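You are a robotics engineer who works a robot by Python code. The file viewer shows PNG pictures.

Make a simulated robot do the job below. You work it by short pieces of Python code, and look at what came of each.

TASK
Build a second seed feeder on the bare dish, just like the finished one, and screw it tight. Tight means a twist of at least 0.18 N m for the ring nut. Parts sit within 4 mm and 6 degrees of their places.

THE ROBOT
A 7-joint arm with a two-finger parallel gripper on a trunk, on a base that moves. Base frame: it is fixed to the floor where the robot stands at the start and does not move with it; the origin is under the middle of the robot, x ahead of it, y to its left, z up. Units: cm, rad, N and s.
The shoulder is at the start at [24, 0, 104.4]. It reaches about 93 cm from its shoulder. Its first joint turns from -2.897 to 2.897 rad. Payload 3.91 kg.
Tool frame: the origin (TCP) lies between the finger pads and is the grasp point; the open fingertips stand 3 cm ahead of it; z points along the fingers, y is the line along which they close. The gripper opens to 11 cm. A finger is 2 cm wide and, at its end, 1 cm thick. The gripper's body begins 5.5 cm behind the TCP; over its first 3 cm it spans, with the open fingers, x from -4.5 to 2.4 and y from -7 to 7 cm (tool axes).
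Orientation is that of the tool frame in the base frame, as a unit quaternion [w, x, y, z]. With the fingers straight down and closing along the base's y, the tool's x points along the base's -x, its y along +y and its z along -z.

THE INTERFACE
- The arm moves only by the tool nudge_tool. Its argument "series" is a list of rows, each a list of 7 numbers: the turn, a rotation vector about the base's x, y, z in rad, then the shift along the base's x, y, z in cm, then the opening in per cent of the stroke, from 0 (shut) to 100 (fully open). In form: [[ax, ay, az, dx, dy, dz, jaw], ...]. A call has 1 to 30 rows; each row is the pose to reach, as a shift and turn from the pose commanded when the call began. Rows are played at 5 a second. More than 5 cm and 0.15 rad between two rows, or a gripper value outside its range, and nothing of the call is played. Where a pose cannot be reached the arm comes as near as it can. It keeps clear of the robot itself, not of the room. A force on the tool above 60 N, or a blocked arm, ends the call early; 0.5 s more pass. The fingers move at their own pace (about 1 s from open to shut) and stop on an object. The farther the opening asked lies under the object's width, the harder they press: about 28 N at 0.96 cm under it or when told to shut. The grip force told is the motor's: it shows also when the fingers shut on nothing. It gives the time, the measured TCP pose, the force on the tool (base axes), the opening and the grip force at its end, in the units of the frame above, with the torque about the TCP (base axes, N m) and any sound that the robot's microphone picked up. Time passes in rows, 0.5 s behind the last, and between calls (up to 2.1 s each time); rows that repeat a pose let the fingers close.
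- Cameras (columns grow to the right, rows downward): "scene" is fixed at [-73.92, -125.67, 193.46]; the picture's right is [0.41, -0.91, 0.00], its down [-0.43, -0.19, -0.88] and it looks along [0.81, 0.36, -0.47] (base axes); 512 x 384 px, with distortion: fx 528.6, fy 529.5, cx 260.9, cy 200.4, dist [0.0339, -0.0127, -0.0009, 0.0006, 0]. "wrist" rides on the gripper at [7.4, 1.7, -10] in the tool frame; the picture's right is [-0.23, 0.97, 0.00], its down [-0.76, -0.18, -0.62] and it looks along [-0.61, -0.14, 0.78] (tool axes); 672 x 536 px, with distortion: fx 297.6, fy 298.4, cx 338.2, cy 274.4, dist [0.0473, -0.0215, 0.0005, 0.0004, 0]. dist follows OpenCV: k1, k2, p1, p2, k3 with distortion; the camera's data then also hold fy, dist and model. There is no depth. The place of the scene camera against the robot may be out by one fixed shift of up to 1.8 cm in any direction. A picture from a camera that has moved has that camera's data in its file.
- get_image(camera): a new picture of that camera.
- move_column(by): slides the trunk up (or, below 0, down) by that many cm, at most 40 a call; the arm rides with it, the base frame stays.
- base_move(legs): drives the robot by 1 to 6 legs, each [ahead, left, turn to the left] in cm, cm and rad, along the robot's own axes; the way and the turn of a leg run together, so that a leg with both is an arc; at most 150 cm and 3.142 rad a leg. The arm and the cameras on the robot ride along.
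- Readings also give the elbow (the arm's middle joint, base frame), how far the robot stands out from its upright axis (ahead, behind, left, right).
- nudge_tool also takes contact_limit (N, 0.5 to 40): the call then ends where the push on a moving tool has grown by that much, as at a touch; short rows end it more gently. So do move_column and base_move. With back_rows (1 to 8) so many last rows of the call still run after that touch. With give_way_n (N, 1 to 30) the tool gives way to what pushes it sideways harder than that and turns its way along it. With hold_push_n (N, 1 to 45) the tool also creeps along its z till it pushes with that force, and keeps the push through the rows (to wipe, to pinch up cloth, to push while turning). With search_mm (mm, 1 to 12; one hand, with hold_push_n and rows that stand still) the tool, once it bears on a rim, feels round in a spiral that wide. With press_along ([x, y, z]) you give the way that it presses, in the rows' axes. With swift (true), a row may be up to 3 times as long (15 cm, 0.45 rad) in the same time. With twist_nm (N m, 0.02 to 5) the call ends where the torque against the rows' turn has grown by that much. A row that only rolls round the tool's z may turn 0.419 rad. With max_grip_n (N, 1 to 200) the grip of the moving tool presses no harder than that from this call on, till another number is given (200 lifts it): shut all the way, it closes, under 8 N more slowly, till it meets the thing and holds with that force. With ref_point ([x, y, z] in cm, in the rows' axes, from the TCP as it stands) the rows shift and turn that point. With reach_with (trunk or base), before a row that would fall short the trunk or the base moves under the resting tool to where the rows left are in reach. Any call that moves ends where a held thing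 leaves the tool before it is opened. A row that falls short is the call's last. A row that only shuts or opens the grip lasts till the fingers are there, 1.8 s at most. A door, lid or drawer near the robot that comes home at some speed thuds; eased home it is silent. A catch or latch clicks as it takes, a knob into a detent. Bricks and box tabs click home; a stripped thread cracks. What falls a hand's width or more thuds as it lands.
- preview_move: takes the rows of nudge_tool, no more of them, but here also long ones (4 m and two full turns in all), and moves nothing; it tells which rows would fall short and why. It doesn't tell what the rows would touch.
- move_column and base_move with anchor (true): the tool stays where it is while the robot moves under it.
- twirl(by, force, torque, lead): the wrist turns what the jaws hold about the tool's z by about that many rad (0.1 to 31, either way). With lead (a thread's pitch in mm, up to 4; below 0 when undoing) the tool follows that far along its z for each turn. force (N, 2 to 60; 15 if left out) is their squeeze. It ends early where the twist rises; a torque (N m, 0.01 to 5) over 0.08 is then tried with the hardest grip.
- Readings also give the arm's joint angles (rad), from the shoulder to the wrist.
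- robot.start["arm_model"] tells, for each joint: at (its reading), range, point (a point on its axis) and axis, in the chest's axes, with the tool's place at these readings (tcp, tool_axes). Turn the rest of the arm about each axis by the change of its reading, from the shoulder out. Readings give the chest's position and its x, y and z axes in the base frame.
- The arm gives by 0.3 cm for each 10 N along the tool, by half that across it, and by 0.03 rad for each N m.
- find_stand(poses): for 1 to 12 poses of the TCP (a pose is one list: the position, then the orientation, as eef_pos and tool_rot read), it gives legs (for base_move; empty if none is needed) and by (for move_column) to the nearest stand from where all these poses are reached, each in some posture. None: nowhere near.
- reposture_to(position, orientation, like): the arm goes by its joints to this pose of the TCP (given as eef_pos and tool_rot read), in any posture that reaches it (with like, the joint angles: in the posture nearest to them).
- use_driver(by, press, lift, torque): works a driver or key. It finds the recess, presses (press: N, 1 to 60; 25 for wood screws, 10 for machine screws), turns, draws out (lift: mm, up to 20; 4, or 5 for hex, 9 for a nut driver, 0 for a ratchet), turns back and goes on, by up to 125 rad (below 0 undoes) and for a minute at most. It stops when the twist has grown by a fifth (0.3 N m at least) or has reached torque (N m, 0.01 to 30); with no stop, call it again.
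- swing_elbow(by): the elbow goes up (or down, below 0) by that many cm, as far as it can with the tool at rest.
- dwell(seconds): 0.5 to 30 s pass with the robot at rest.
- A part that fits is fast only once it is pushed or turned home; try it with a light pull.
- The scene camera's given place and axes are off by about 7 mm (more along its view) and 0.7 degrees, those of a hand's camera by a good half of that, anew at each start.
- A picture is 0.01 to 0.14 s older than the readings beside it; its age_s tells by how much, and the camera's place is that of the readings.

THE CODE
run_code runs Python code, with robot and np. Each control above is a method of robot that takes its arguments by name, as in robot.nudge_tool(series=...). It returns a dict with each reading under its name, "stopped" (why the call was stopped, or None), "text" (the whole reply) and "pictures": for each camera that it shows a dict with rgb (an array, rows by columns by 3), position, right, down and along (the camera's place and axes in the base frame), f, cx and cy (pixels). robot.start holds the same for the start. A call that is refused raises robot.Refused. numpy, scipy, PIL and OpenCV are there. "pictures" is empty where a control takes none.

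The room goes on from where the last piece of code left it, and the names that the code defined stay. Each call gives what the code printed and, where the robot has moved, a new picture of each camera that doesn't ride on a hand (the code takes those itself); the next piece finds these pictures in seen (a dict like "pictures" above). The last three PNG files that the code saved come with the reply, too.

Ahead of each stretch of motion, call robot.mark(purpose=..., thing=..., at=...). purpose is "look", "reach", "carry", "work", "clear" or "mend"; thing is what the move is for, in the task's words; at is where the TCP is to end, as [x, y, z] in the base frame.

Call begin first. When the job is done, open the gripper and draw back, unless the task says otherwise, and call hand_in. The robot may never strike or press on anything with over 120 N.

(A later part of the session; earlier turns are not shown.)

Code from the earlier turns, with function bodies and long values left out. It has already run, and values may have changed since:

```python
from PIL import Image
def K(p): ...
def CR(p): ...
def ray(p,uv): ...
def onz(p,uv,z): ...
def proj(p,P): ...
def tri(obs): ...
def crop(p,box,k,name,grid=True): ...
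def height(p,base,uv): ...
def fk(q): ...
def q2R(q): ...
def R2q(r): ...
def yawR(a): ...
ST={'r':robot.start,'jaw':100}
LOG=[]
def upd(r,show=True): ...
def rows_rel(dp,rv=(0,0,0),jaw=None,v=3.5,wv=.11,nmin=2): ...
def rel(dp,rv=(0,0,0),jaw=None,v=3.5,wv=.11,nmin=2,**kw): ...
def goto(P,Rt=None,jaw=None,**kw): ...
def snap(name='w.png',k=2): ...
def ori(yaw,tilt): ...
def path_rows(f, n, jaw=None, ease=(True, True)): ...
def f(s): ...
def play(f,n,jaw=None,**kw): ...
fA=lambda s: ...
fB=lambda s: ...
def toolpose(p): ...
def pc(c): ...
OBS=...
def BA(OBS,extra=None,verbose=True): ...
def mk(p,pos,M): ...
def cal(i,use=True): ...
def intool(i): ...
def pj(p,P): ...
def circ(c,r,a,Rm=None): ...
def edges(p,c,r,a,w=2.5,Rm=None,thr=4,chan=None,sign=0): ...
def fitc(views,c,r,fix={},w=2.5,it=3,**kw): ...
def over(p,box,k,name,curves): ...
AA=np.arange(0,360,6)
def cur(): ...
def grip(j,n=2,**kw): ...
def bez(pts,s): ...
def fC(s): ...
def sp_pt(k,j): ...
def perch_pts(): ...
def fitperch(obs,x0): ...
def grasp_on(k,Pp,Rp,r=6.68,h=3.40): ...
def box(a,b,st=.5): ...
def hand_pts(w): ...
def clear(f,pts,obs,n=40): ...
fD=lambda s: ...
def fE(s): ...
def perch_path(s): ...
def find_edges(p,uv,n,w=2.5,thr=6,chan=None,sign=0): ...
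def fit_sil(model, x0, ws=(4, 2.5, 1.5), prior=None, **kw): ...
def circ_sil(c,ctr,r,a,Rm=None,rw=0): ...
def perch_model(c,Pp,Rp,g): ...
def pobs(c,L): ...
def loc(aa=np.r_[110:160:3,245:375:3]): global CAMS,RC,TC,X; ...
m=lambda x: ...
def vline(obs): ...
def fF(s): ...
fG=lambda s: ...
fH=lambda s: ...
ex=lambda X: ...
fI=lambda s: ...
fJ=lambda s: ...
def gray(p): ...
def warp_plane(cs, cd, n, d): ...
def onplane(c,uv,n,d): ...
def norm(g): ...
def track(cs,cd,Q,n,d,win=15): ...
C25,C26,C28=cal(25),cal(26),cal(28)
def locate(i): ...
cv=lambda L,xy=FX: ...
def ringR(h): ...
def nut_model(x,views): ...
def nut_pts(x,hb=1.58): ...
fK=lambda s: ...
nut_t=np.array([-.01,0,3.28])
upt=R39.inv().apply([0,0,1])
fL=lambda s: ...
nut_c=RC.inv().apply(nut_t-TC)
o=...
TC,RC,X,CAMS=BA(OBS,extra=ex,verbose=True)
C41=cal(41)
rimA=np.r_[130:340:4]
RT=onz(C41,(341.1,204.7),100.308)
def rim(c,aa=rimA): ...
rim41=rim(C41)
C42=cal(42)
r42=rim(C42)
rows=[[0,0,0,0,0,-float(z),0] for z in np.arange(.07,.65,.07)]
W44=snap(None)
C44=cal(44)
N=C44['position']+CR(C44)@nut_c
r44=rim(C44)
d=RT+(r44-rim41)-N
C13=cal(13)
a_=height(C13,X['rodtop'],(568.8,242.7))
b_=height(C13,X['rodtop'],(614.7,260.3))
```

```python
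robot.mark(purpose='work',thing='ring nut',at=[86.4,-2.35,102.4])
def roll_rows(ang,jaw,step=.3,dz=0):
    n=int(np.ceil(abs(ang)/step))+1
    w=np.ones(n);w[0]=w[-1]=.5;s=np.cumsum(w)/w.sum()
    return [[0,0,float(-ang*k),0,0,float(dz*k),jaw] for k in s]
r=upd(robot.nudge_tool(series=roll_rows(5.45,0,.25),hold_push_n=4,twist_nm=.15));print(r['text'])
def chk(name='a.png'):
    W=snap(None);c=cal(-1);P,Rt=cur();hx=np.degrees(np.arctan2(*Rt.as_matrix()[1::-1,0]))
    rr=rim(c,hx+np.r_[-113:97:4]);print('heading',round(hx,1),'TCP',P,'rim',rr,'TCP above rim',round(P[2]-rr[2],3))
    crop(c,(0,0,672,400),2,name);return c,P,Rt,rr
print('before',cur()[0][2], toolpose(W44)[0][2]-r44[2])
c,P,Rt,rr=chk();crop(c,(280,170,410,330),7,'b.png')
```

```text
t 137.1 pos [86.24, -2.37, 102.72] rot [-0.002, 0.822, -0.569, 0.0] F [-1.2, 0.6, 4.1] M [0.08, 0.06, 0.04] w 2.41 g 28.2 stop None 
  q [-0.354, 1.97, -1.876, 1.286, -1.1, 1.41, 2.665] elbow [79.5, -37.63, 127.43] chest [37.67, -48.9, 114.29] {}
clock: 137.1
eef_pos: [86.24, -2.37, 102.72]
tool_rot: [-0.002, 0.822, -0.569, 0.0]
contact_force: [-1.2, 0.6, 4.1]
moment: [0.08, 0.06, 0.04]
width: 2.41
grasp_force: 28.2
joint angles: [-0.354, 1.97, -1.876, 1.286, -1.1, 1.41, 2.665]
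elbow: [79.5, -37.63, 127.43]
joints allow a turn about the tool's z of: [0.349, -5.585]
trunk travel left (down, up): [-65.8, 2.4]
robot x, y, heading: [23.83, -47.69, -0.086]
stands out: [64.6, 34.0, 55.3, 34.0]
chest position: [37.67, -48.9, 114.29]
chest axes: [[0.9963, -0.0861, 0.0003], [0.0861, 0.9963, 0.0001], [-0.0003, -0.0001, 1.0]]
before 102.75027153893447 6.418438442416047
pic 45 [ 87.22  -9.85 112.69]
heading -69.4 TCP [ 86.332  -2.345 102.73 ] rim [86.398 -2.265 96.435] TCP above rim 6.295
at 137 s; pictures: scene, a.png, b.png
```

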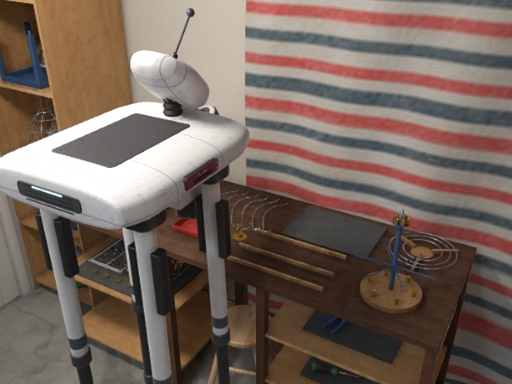

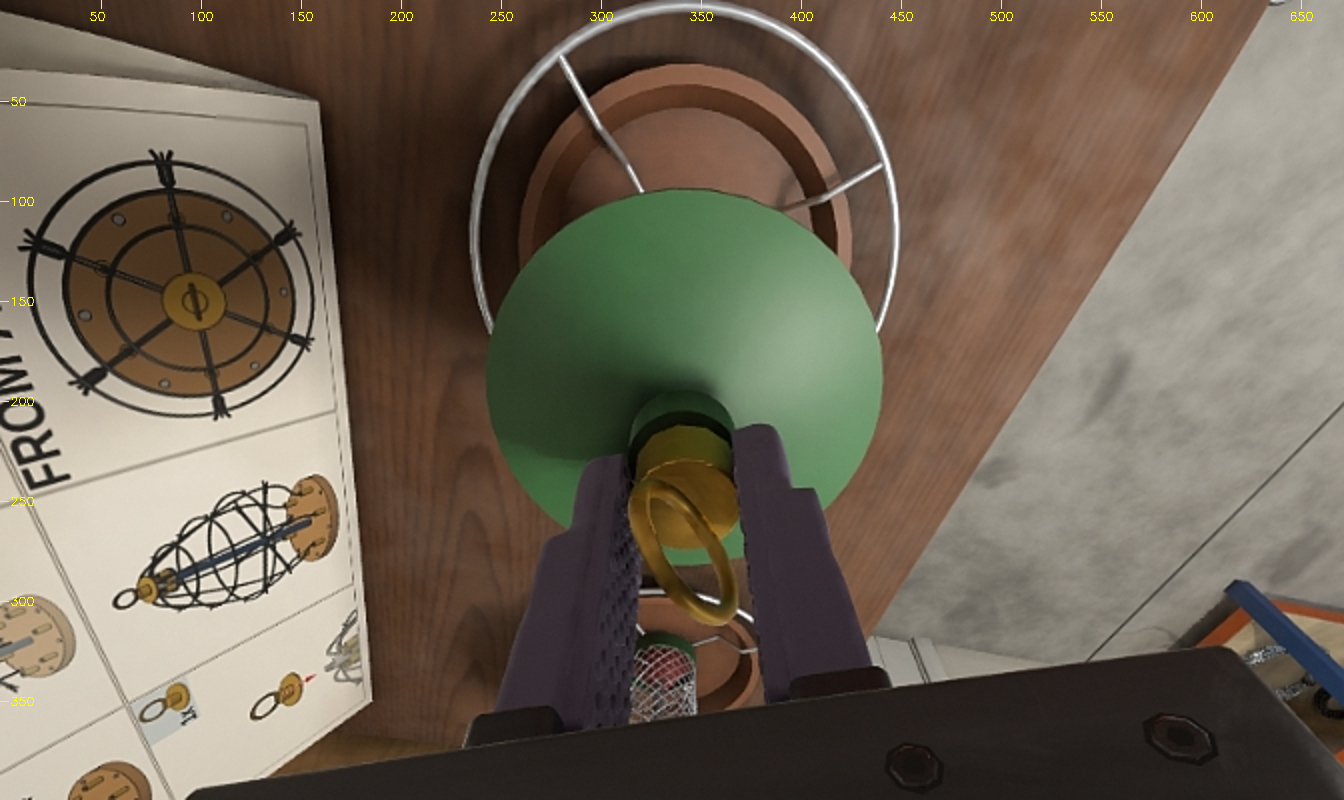

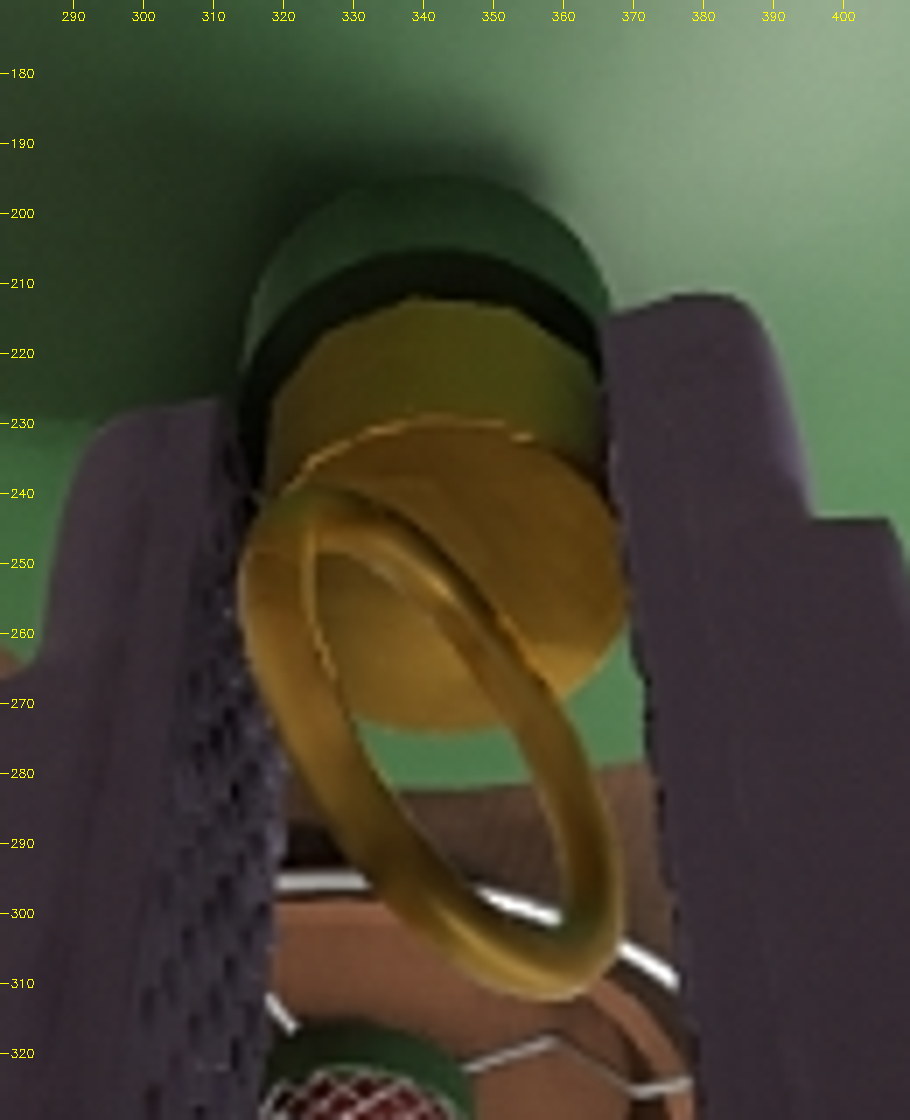

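```python
print('spoke heading',np.degrees(np.arctan2(*(onz(c,(278.5,26),83.72)-RT)[1::-1])))
def back(ang,dz=.12):
    rows=[[0,0,0,0,0,0,40],[0,0,0,0,0,dz,40]]+[[0,0,r[2],0,0,dz,40] for r in roll_rows(-ang,40,.38)]
    rows.append([*rows[-1][:6],0])
    r=robot.nudge_tool(series=rows);upd(r,False);print('  back',r['clock'],r['eef_pos'],r['contact_force'],r['moment'],r['width'],r['grasp_force'],r['stopped']);return r
def fwd(ang=np.pi,step=.26,tw=.13,push=4):
    r=robot.nudge_tool(series=roll_rows(ang,0,step),hold_push_n=push,twist_nm=tw);upd(r);return r
for k in range(2):
    r=back(np.radians(205) if k==0 else np.pi)
    if r['stopped'] or not 2.25<r['width']<2.55: break
    r=fwd();c,P,Rt,rr=chk()
    if r['stopped']: break
crop(c,(280,170,410,330),7,'b.png')
```

```text
spoke heading -52.099953672900284
  back 141.9 [86.34, -2.31, 102.7] [-2.5, -2.3, -0.4] [-0.01, -0.04, -0.02] 2.42 28.7 None
t 145.2 pos [86.35, -2.22, 102.59] rot [0.001, 0.927, -0.375, -0.001] F [-2.6, 1.5, 2.9] M [0.11, 0.08, 0.03] w 2.42 g 28.1 stop None 
  q [-0.346, 1.923, -1.813, 1.281, -1.159, 1.452, 2.241] elbow [79.62, -37.49, 125.87] chest [37.66, -48.9, 114.28] {}
pic 46 [ 90.46  -8.82 112.61]
heading -44.1 TCP [ 86.338  -2.3   102.6  ] rim [86.439 -2.318 96.481] TCP above rim 6.119
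  back 149.7 [86.44, -2.47, 102.67] [-0.4, -3.2, -0.1] [0.03, 0.0, -0.02] 2.42 27.8 None
t 153.0 pos [86.37, -2.3, 102.49] rot [-0.001, 0.927, -0.376, -0.003] F [-2.7, 3.4, 3.1] M [0.08, 0.03, 0.01] w 2.42 g 27.6 stop None 
  q [-0.342, 1.913, -1.803, 1.281, -1.168, 1.457, 2.244] elbow [79.86, -37.71, 125.65] chest [37.66, -48.87, 114.28] {}
pic 47 [ 90.59  -8.65 112.47]
heading -44.2 TCP [ 86.401  -2.272 102.473] rim [86.53  -2.31  96.484] TCP above rim 5.989
at 153 s; pictures: scene, a.png, b.png
```

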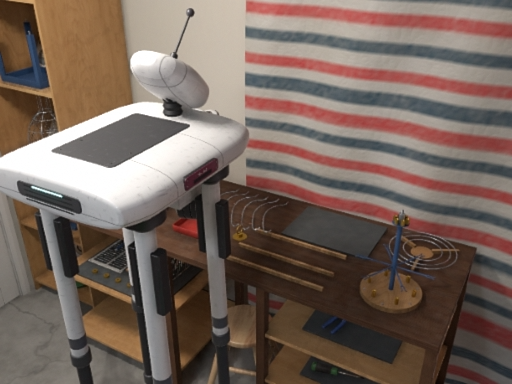

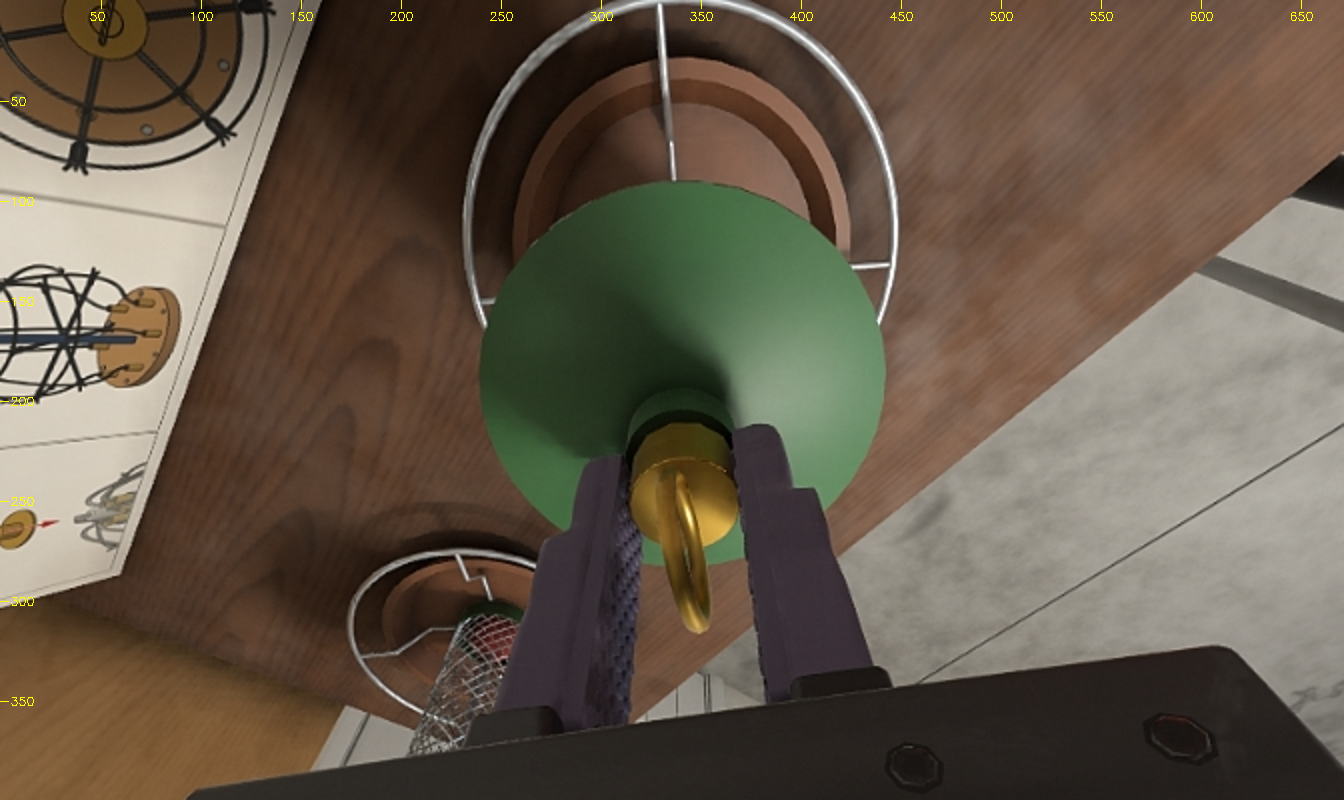

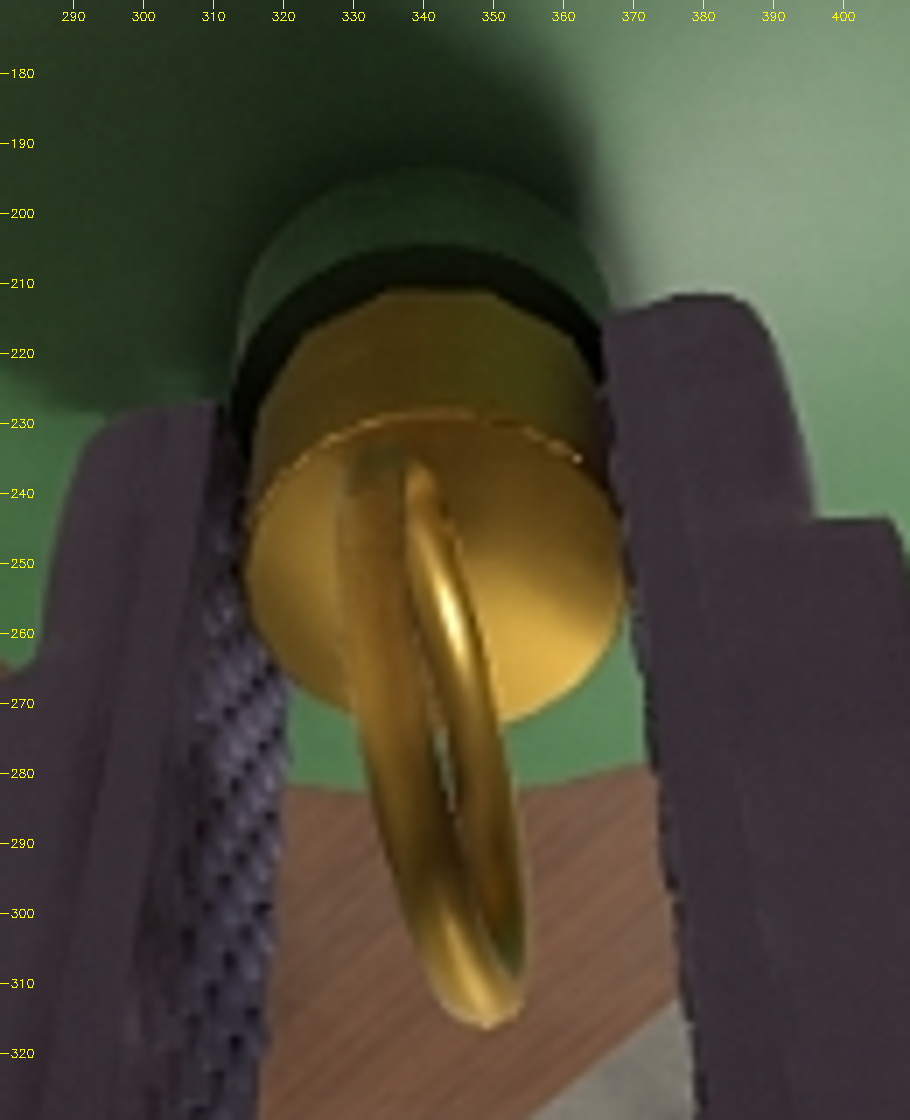

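```python
for k in range(3):
    dz=.12+max(0,6.12-(P[2]-rr[2]))+.04
    r=back(np.pi,dz)
    if r['stopped'] or not 2.25<r['width']<2.55: break
    r=fwd(step=.22);c,P,Rt,rr=chk()
    if r['stopped'] or r['moment'][2]>.1: break
crop(c,(280,170,410,330),7,'b.png');print(r['text'])
```

```text
back 157.5 [86.53, -2.31, 102.6] [-1.3, -1.0, 0.0] [0.02, -0.01, -0.01] 2.42 27.9 None
t 161.1 pos [86.32, -2.25, 102.51] rot [-0.001, 0.927, -0.374, -0.005] F [-5.2, 0.0, 3.3] M [0.01, 0.07, 0.03] w 2.42 g 27.9 stop None 
  q [-0.34, 1.908, -1.794, 1.281, -1.175, 1.461, 2.244] elbow [80.0, -37.7, 125.37] chest [37.66, -48.89, 114.28] {}
pic 48 [ 90.51  -8.68 112.49]
heading -44.0 TCP [ 86.345  -2.257 102.519] rim [86.462 -2.292 96.498] TCP above rim 6.021
  back 165.7 [86.47, -2.42, 102.54] [-2.0, -1.6, -0.4] [0.03, -0.01, -0.04] 2.42 28.2 None
t 169.4 pos [86.34, -2.25, 102.4] rot [0.0, 0.927, -0.375, -0.002] F [-4.9, 0.9, 5.8] M [0.06, 0.01, 0.04] w 2.42 g 27.9 stop None 
  q [-0.344, 1.904, -1.794, 1.279, -1.182, 1.464, 2.246] elbow [79.95, -37.45, 125.18] chest [37.52, -48.91, 114.24] {}
pic 49 [ 90.33  -8.65 112.4 ]
heading -44.0 TCP [ 86.252  -2.245 102.37 ] rim [86.383 -2.299 96.477] TCP above rim 5.892
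  back 173.7 [86.38, -2.4, 102.73] [-3.0, -2.4, -0.8] [0.03, 0.01, 0.04] 2.42 28.2 None
t 177.3 pos [86.36, -2.19, 102.43] rot [0.0, 0.927, -0.374, -0.005] F [-3.6, 1.9, 3.7] M [-0.01, 0.06, 0.03] w 2.4 g 28.1 stop None 
  q [-0.34, 1.901, -1.785, 1.279, -1.182, 1.466, 2.243] elbow [80.09, -37.68, 125.25] chest [37.53, -48.91, 114.24] {}
pic 50 [ 90.52  -8.7  112.43]
heading -43.9 TCP [ 86.299  -2.227 102.456] rim [86.398 -2.247 96.497] TCP above rim 5.959
clock: 177.3
eef_pos: [86.36, -2.19, 102.43]
tool_rot: [0.0, 0.927, -0.374, -0.005]
contact_force: [-3.6, 1.9, 3.7]
moment: [-0.01, 0.06, 0.03]
width: 2.4
grasp_force: 28.1
joint angles: [-0.34, 1.901, -1.785, 1.279, -1.182, 1.466, 2.243]
elbow: [80.09, -37.68, 125.25]
joints allow a turn about the tool's z of: [0.873, -5.236]
trunk travel left (down, up): [-65.8, 2.4]
robot x, y, heading: [23.83, -47.69, -0.086]
stands out: [65.5, 34.0, 56.5, 34.0]
chest position: [37.53, -48.91, 114.24]
chest axes: [[0.9963, -0.0861, 0.0006], [0.0861, 0.9963, 0.0001], [-0.0006, -0.0001, 1.0]]
at 177 s; pictures: scene, a.png, b.png
```

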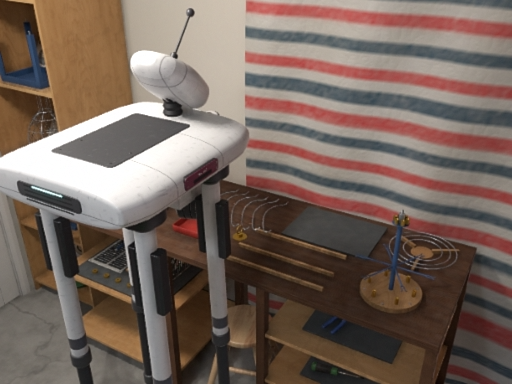

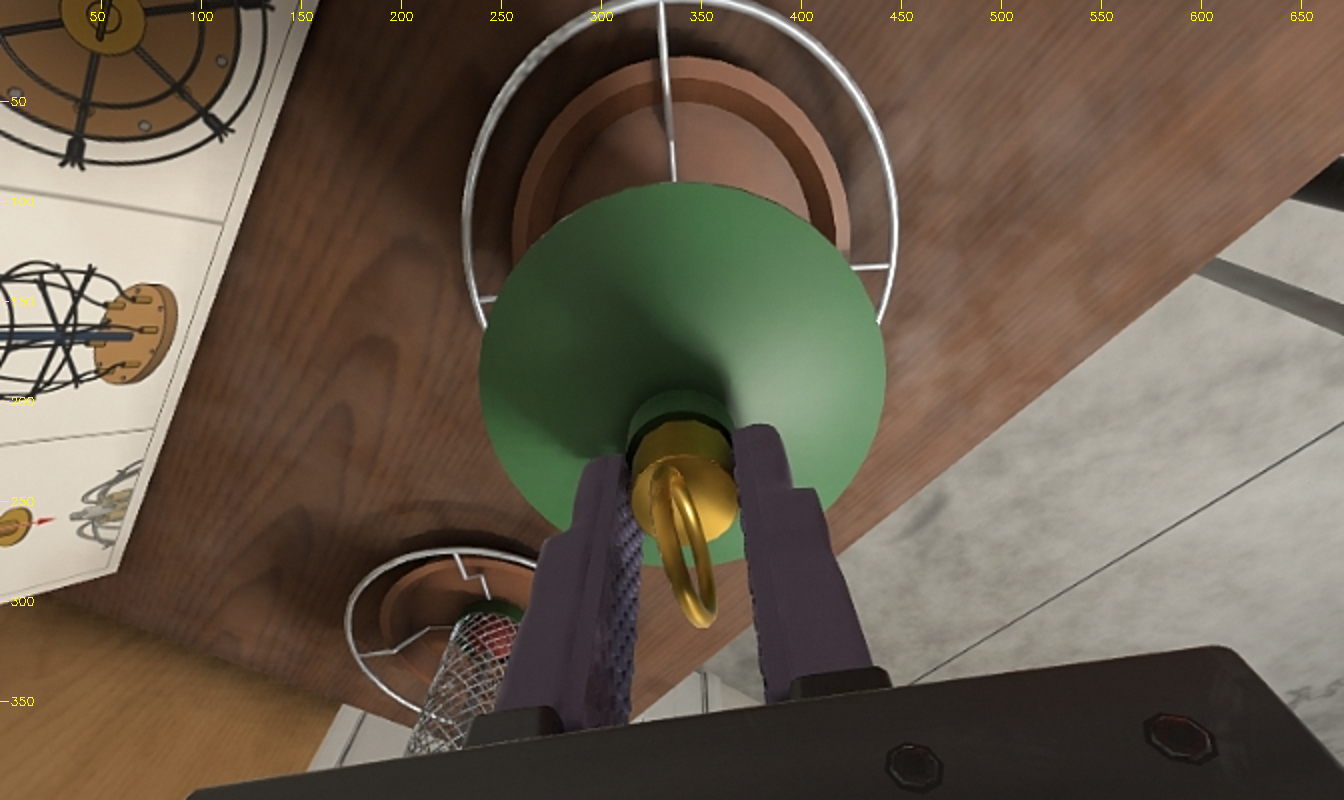

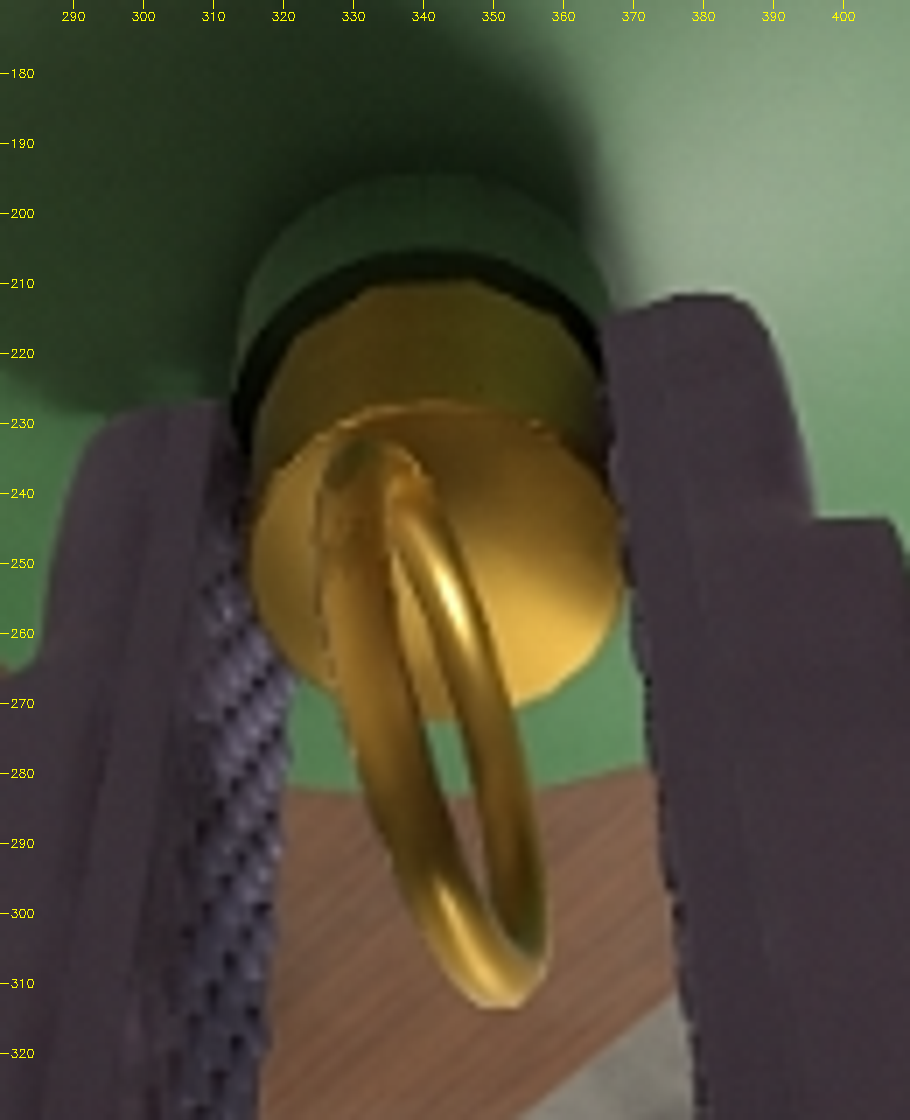

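```python
def back(ang,dz=.12,dx=0,dy=0):
    rows=[[0,0,0,0,0,0,40],[0,0,0,dx,dy,dz,40]]+[[0,0,r[2],dx,dy,dz,40] for r in roll_rows(-ang,40,.38)]
    rows.append([*rows[-1][:6],0])
    r=robot.nudge_tool(series=rows);upd(r,False);print('  back',r['clock'],r['eef_pos'],r['contact_force'],r['moment'],r['width'],r['grasp_force'],r['stopped'],r['joint angles'][6]);return r
r=back(np.radians(188),.2,-.06,0)
if not r['stopped'] and 2.25<r['width']<2.55:
    r=fwd(step=.125,tw=.14);c,P,Rt,rr=chk()
crop(c,(280,170,410,330),7,'b.png');print(r['text'])
```

```text
back 181.7 [86.46, -2.26, 102.48] [-1.8, -1.9, -0.2] [-0.02, 0.03, -0.03] 2.42 28.2 None -0.988
t 187.4 pos [86.28, -2.23, 102.44] rot [0.0, 0.951, -0.31, -0.003] F [-3.2, 0.4, 3.6] M [-0.07, 0.07, 0.02] w 2.42 g 28.3 stop None 
  q [-0.339, 1.892, -1.775, 1.279, -1.197, 1.477, 2.11] elbow [79.82, -38.01, 125.21] chest [37.53, -48.91, 114.24] {}
pic 51 [ 91.38  -8.08 112.39]
heading -36.1 TCP [ 86.309  -2.281 102.4  ] rim [86.398 -2.28  96.516] TCP above rim 5.884
clock: 187.4
eef_pos: [86.28, -2.23, 102.44]
tool_rot: [0.0, 0.951, -0.31, -0.003]
contact_force: [-3.2, 0.4, 3.6]
moment: [-0.07, 0.07, 0.02]
width: 2.42
grasp_force: 28.3
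joint angles: [-0.339, 1.892, -1.775, 1.279, -1.197, 1.477, 2.11]
elbow: [79.82, -38.01, 125.21]
joints allow a turn about the tool's z of: [1.047, -5.061]
trunk travel left (down, up): [-65.8, 2.4]
robot x, y, heading: [23.83, -47.69, -0.086]
stands out: [66.5, 34.0, 56.7, 34.0]
chest position: [37.53, -48.91, 114.24]
chest axes: [[0.9963, -0.0861, 0.0005], [0.0861, 0.9963, 0.0001], [-0.0005, -0.0001, 1.0]]
at 187 s; pictures: scene, a.png, b.png
```

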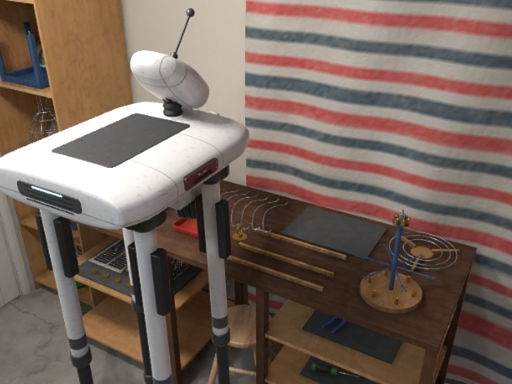

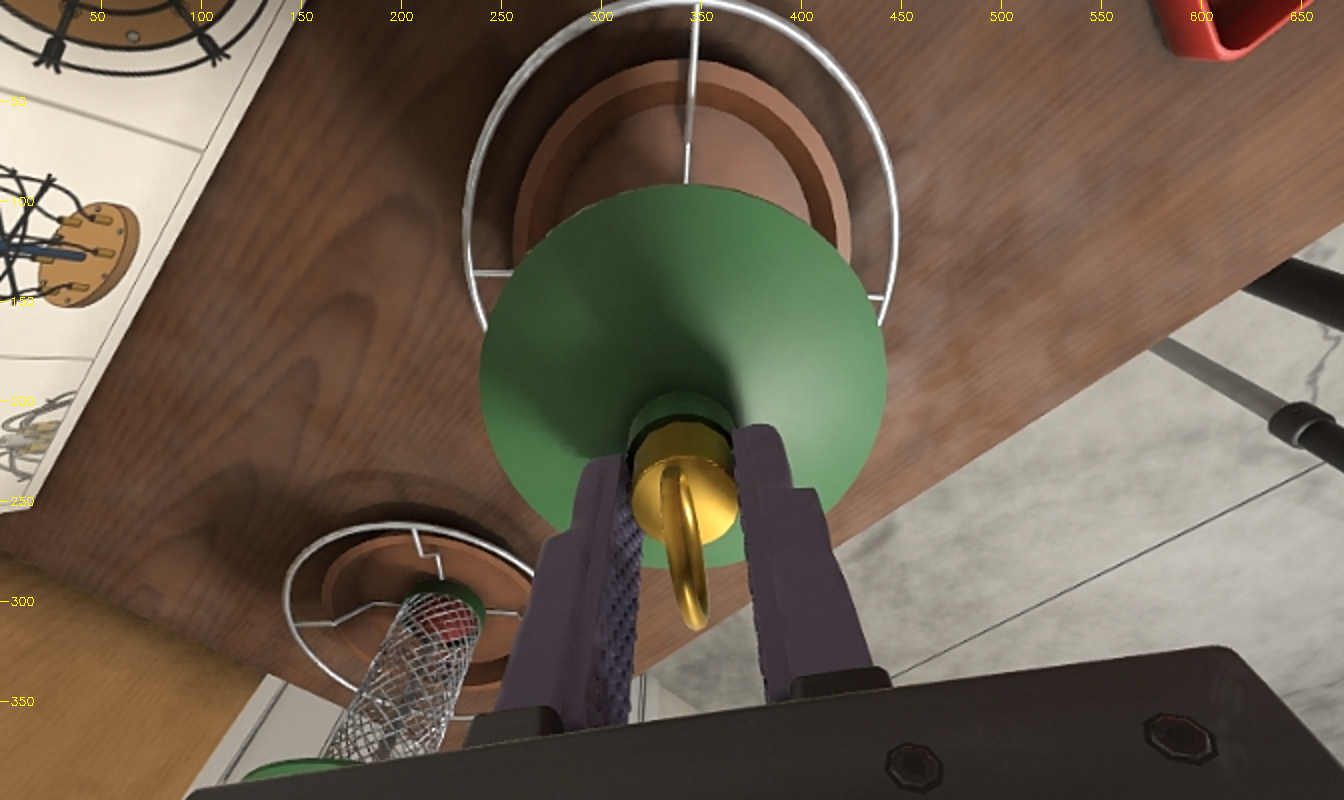

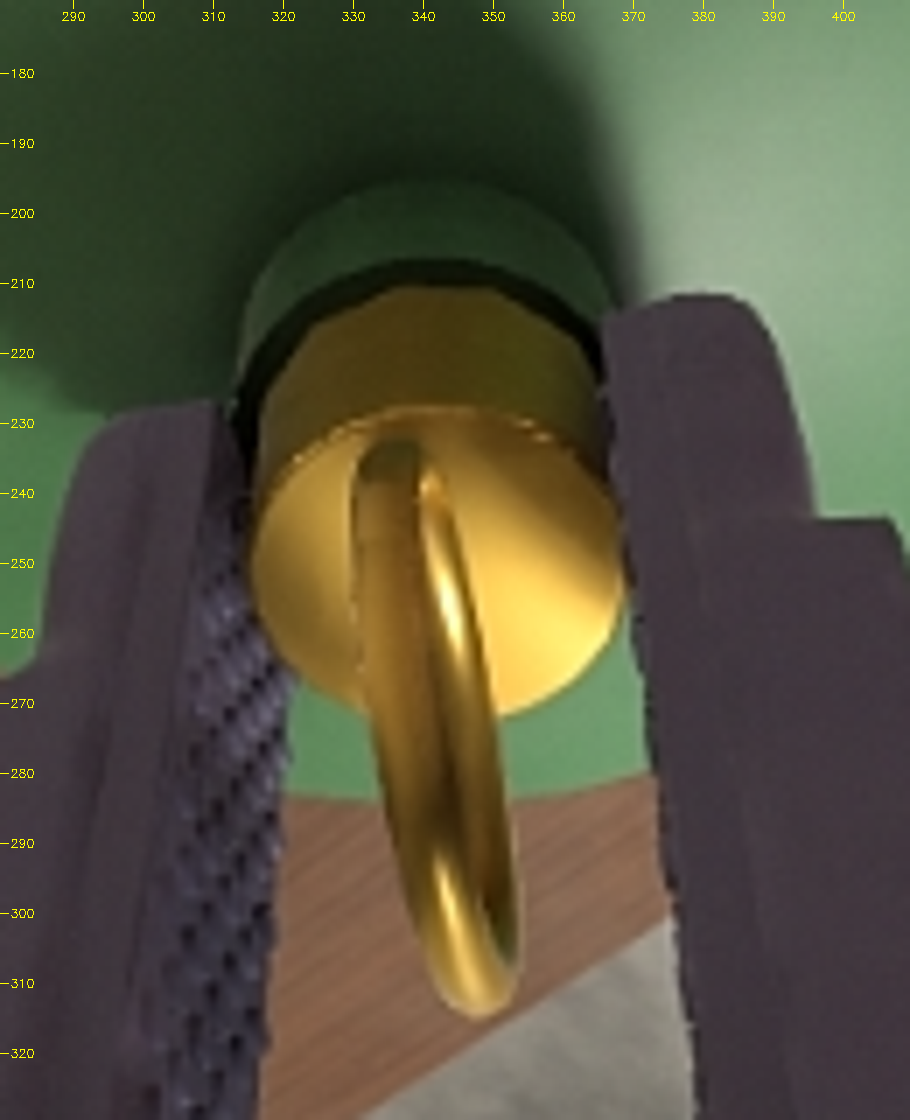

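```python
r=back(np.radians(182),.28,-.03,0)
if not r['stopped'] and 2.25<r['width']<2.55:
    r=fwd(step=.125,tw=.14);c,P,Rt,rr=chk()
crop(c,(280,170,410,330),7,'b.png');print(r['text'])
```

```text
back 192.1 [86.42, -2.41, 102.32] [-0.8, -0.8, -0.5] [0.01, 0.07, 0.03] 2.42 28.2 None -1.023
t 194.8 pos [86.29, -2.19, 102.36] rot [0.001, 0.735, 0.678, -0.001] F [-0.5, -0.5, 0.4] M [-0.01, 0.04, -0.08] w 2.42 g 28.6 stop stopped in row 10: the torque grew by the amount asked; the commanded pose is now the measured one 
  q [-0.323, 1.789, -1.63, 1.285, -1.344, 1.58, 0.026] elbow [80.83, -38.0, 121.94] chest [37.58, -48.91, 114.27] {}
pic 52 [ 88.7    4.94 112.32]
heading 85.4 TCP [ 86.331  -2.312 102.347] rim [86.366 -2.278 96.444] TCP above rim 5.903
clock: 194.8
eef_pos: [86.29, -2.19, 102.36]
tool_rot: [0.001, 0.735, 0.678, -0.001]
contact_force: [-0.5, -0.5, 0.4]
moment: [-0.01, 0.04, -0.08]
width: 2.42
grasp_force: 28.6
joint angles: [-0.323, 1.789, -1.63, 1.285, -1.344, 1.58, 0.026]
elbow: [80.83, -38.0, 121.94]
joints allow a turn about the tool's z of: [3.142, -2.967]
trunk travel left (down, up): [-65.8, 2.4]
robot x, y, heading: [23.83, -47.68, -0.086]
stands out: [64.9, 34.0, 60.6, 34.0]
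chest position: [37.58, -48.91, 114.27]
chest axes: [[0.9963, -0.0861, 0.0001], [0.0861, 0.9963, 0.0], [-0.0001, 0.0, 1.0]]
stopped in row 10: the torque grew by the amount asked; the commanded pose is now the measured one
at 195 s; pictures: scene, a.png, b.png
```

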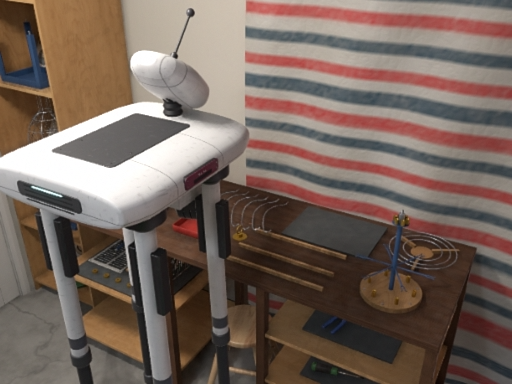

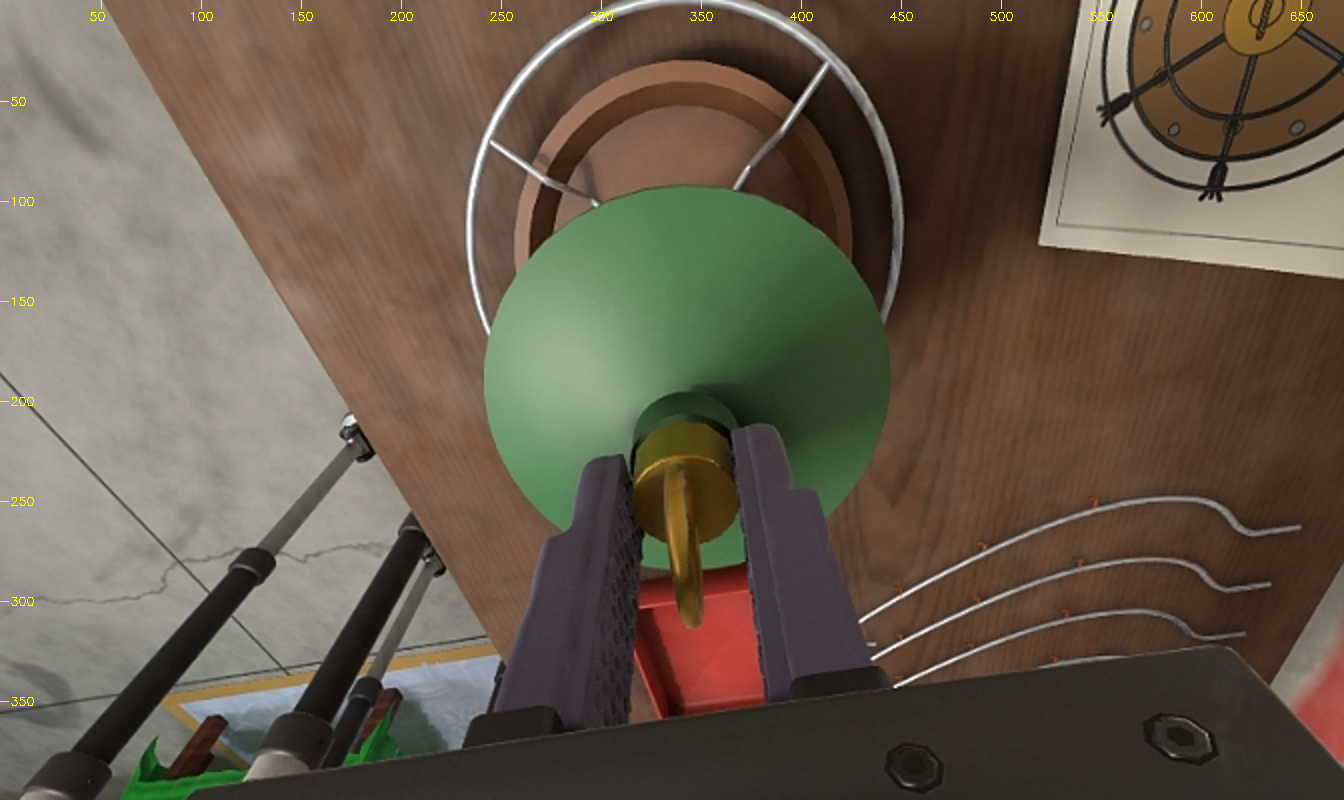

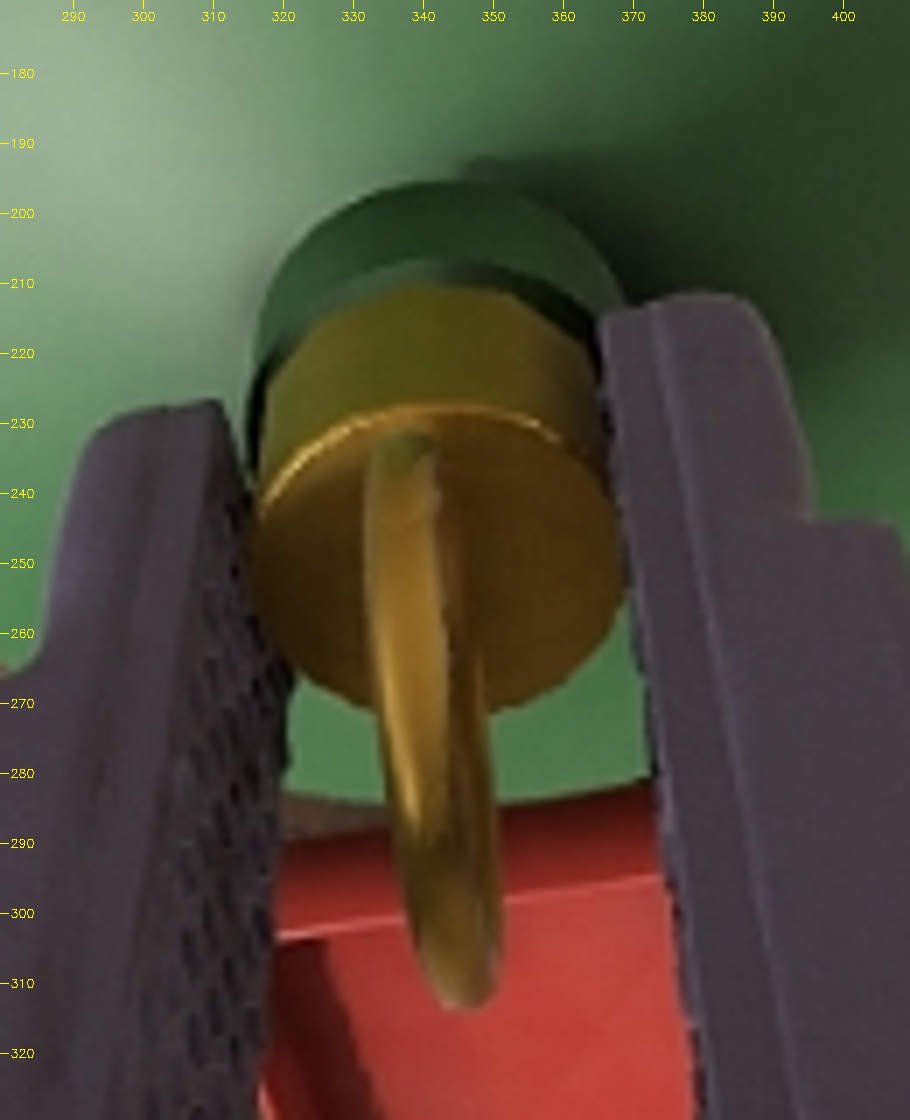

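```python
print('spokes',[np.degrees(np.arctan2(*(onz(c,uv,83.72)-RT)[1::-1])).round(1) for uv in[(414.5,30.5),(243,70)]])
st=.025
for k in range(6):
    rows=[[0,0,-st*f,0,0,0,0] for f in(.33,.67,1,1,1)]
    r=upd(robot.nudge_tool(series=rows,twist_nm=.45))
    if r['stopped'] or r['moment'][2]>=.26: break
    st=.04
print(r['text'])
c,P,Rt,rr=chk();crop(c,(280,170,410,330),7,'b.png')
```

```text
spokes [np.float64(38.0), np.float64(127.4)]
t 195.9 pos [86.29, -2.18, 102.36] rot [0.001, 0.74, 0.673, -0.002] F [-2.1, -2.3, 0.4] M [-0.01, 0.0, 0.17] w 2.43 g 28.2 stop None 
  q [-0.325, 1.789, -1.63, 1.281, -1.342, 1.58, 0.038] elbow [80.99, -37.99, 122.06] chest [37.56, -48.92, 114.28] {}
t 197.0 pos [86.29, -2.17, 102.36] rot [0.001, 0.753, 0.658, -0.004] F [-2.3, -2.2, 0.2] M [0.0, -0.01, 0.22] w 2.43 g 27.8 stop None 
  q [-0.326, 1.791, -1.634, 1.278, -1.34, 1.581, 0.077] elbow [80.87, -37.79, 121.94] chest [37.56, -48.92, 114.28] {}
t 198.1 pos [86.29, -2.17, 102.36] rot [0.002, 0.765, 0.644, -0.003] F [-1.6, -0.7, 2.1] M [-0.02, -0.02, 0.22] w 2.43 g 27.6 stop None 
  q [-0.328, 1.791, -1.637, 1.276, -1.337, 1.581, 0.112] elbow [80.69, -37.81, 122.14] chest [37.55, -48.93, 114.28] {}
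t 199.2 pos [86.29, -2.14, 102.36] rot [0.001, 0.78, 0.626, -0.001] F [-1.0, 0.3, 1.0] M [0.05, -0.06, 0.19] w 2.44 g 27.7 stop None 
  q [-0.326, 1.794, -1.639, 1.279, -1.337, 1.576, 0.161] elbow [80.69, -37.81, 122.14] chest [37.57, -48.92, 114.28] {}
t 200.3 pos [86.28, -2.14, 102.35] rot [0.001, 0.793, 0.609, -0.002] F [0.3, 0.4, 1.9] M [-0.02, -0.01, 0.15] w 2.44 g 27.9 stop None 
  q [-0.326, 1.796, -1.641, 1.283, -1.335, 1.573, 0.202] elbow [80.94, -37.74, 121.9] chest [37.56, -48.92, 114.28] {}
t 201.4 pos [86.28, -2.17, 102.34] rot [0.0, 0.805, 0.594, 0.0] F [-0.3, 3.1, 2.2] M [0.06, 0.01, 0.11] w 2.44 g 27.5 stop None 
  q [-0.323, 1.798, -1.642, 1.286, -1.333, 1.567, 0.241] elbow [80.94, -38.07, 122.11] chest [37.56, -48.9, 114.28] {}
clock: 201.4
eef_pos: [86.28, -2.17, 102.34]
tool_rot: [0.0, 0.805, 0.594, 0.0]
contact_force: [-0.3, 3.1, 2.2]
mean force: [-0.17, 2.15, 2.19]
moment: [0.06, 0.01, 0.11]
width: 2.44
grasp_force: 27.5
joint angles: [-0.323, 1.798, -1.642, 1.286, -1.333, 1.567, 0.241]
elbow: [80.94, -38.07, 122.11]
joints allow a turn about the tool's z of: [2.967, -3.142]
trunk travel left (down, up): [-65.8, 2.4]
robot x, y, heading: [23.83, -47.68, -0.086]
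stands out: [64.9, 34.0, 60.1, 34.0]
chest position: [37.56, -48.9, 114.28]
chest axes: [[0.9963, -0.086, 0.0002], [0.086, 0.9963, 0.0], [-0.0002, 0.0, 1.0]]
pic 53 [ 90.09   4.06 112.42]
heading 72.9 TCP [ 86.289  -2.338 102.368] rim [86.334 -2.31  96.49 ] TCP above rim 5.878
at 201 s; pictures: scene, a.png, b.png
```

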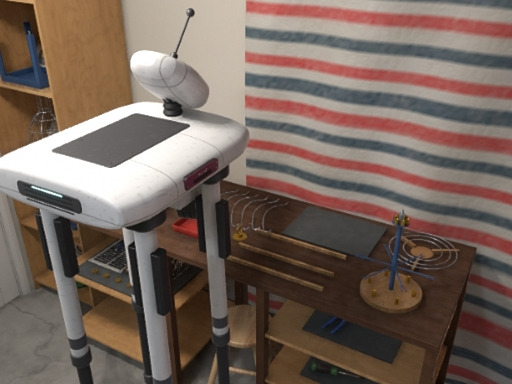

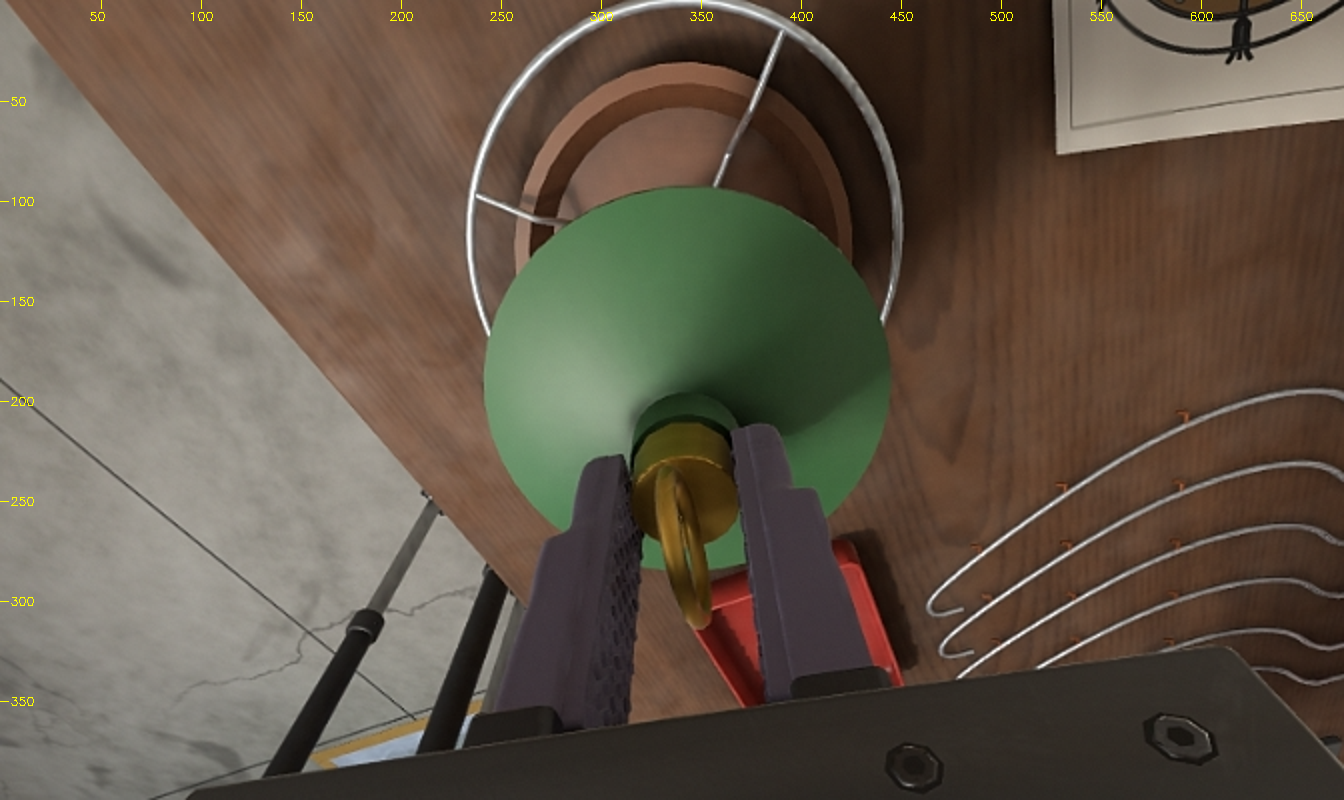

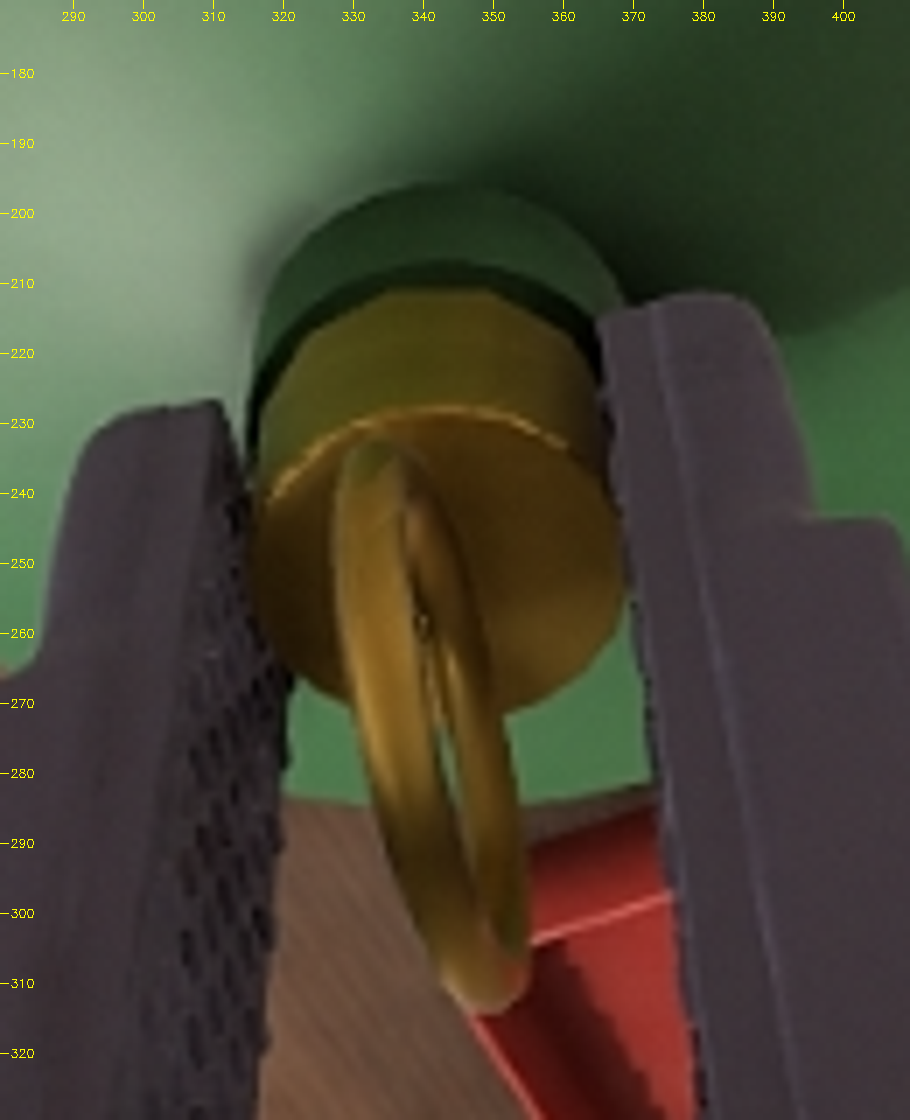

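```python
for r in LOG[-8:]: print([l for l in r['text'].split('\n') if not any(l.startswith(k) for k in('clock','eef','tool_rot','contact','moment','width','grasp','joint','elbow','trunk','robot x','stands','chest'))])
C52,C53=cal(52),cal(53)
print('spokes52',[np.degrees(np.arctan2(*(onz(C52,uv,83.72)-RT)[1::-1])).round(1) for uv in[(414.5,30.5),(243,70)]])
print('spokes53',[np.degrees(np.arctan2(*(onz(C53,uv,83.72)-RT)[1::-1])).round(1) for uv in[(391.5,13.5),(236.5,97.3)]])
ims=[]
for c,h in((C52,85.4),(C53,80)):
    for hh in (h-3,h,h+3):
        nb=fitc([(c,h+np.r_[-50:70:5])],[86.35,-2.35,99.15],1.2,fix={2:99.12,3:1.2},chan=[1,0,-1],sign=-1)[0]
        over(c,(305,200,380,325),5,'t.png',[circ_sil(c,nb[:3]+[0,0,3.08],1.5,np.r_[0:360:3],ringR(np.radians(hh)),.2)[1]])
        ims.append(np.array(Image.open('t.png')))
Image.fromarray(np.vstack([np.hstack(ims[:3]),np.hstack(ims[3:])])).save('t.png')
```

```text
[]
['stopped in row 10: the torque grew by the amount asked; the commanded pose is now the measured one']
['mean force: [-2.09, -1.66, 1.0]']
['mean force: [-2.19, -1.85, 0.76]']
['mean force: [-1.87, -1.75, 1.89]']
['mean force: [-0.86, -0.17, 2.21]']
['mean force: [0.35, 0.33, 2.52]']
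['mean force: [-0.17, 2.15, 2.19]']
spokes52 [np.float64(38.0), np.float64(127.4)]
spokes53 [np.float64(38.1), np.float64(127.4)]
at 201 s; pictures: t.png
```

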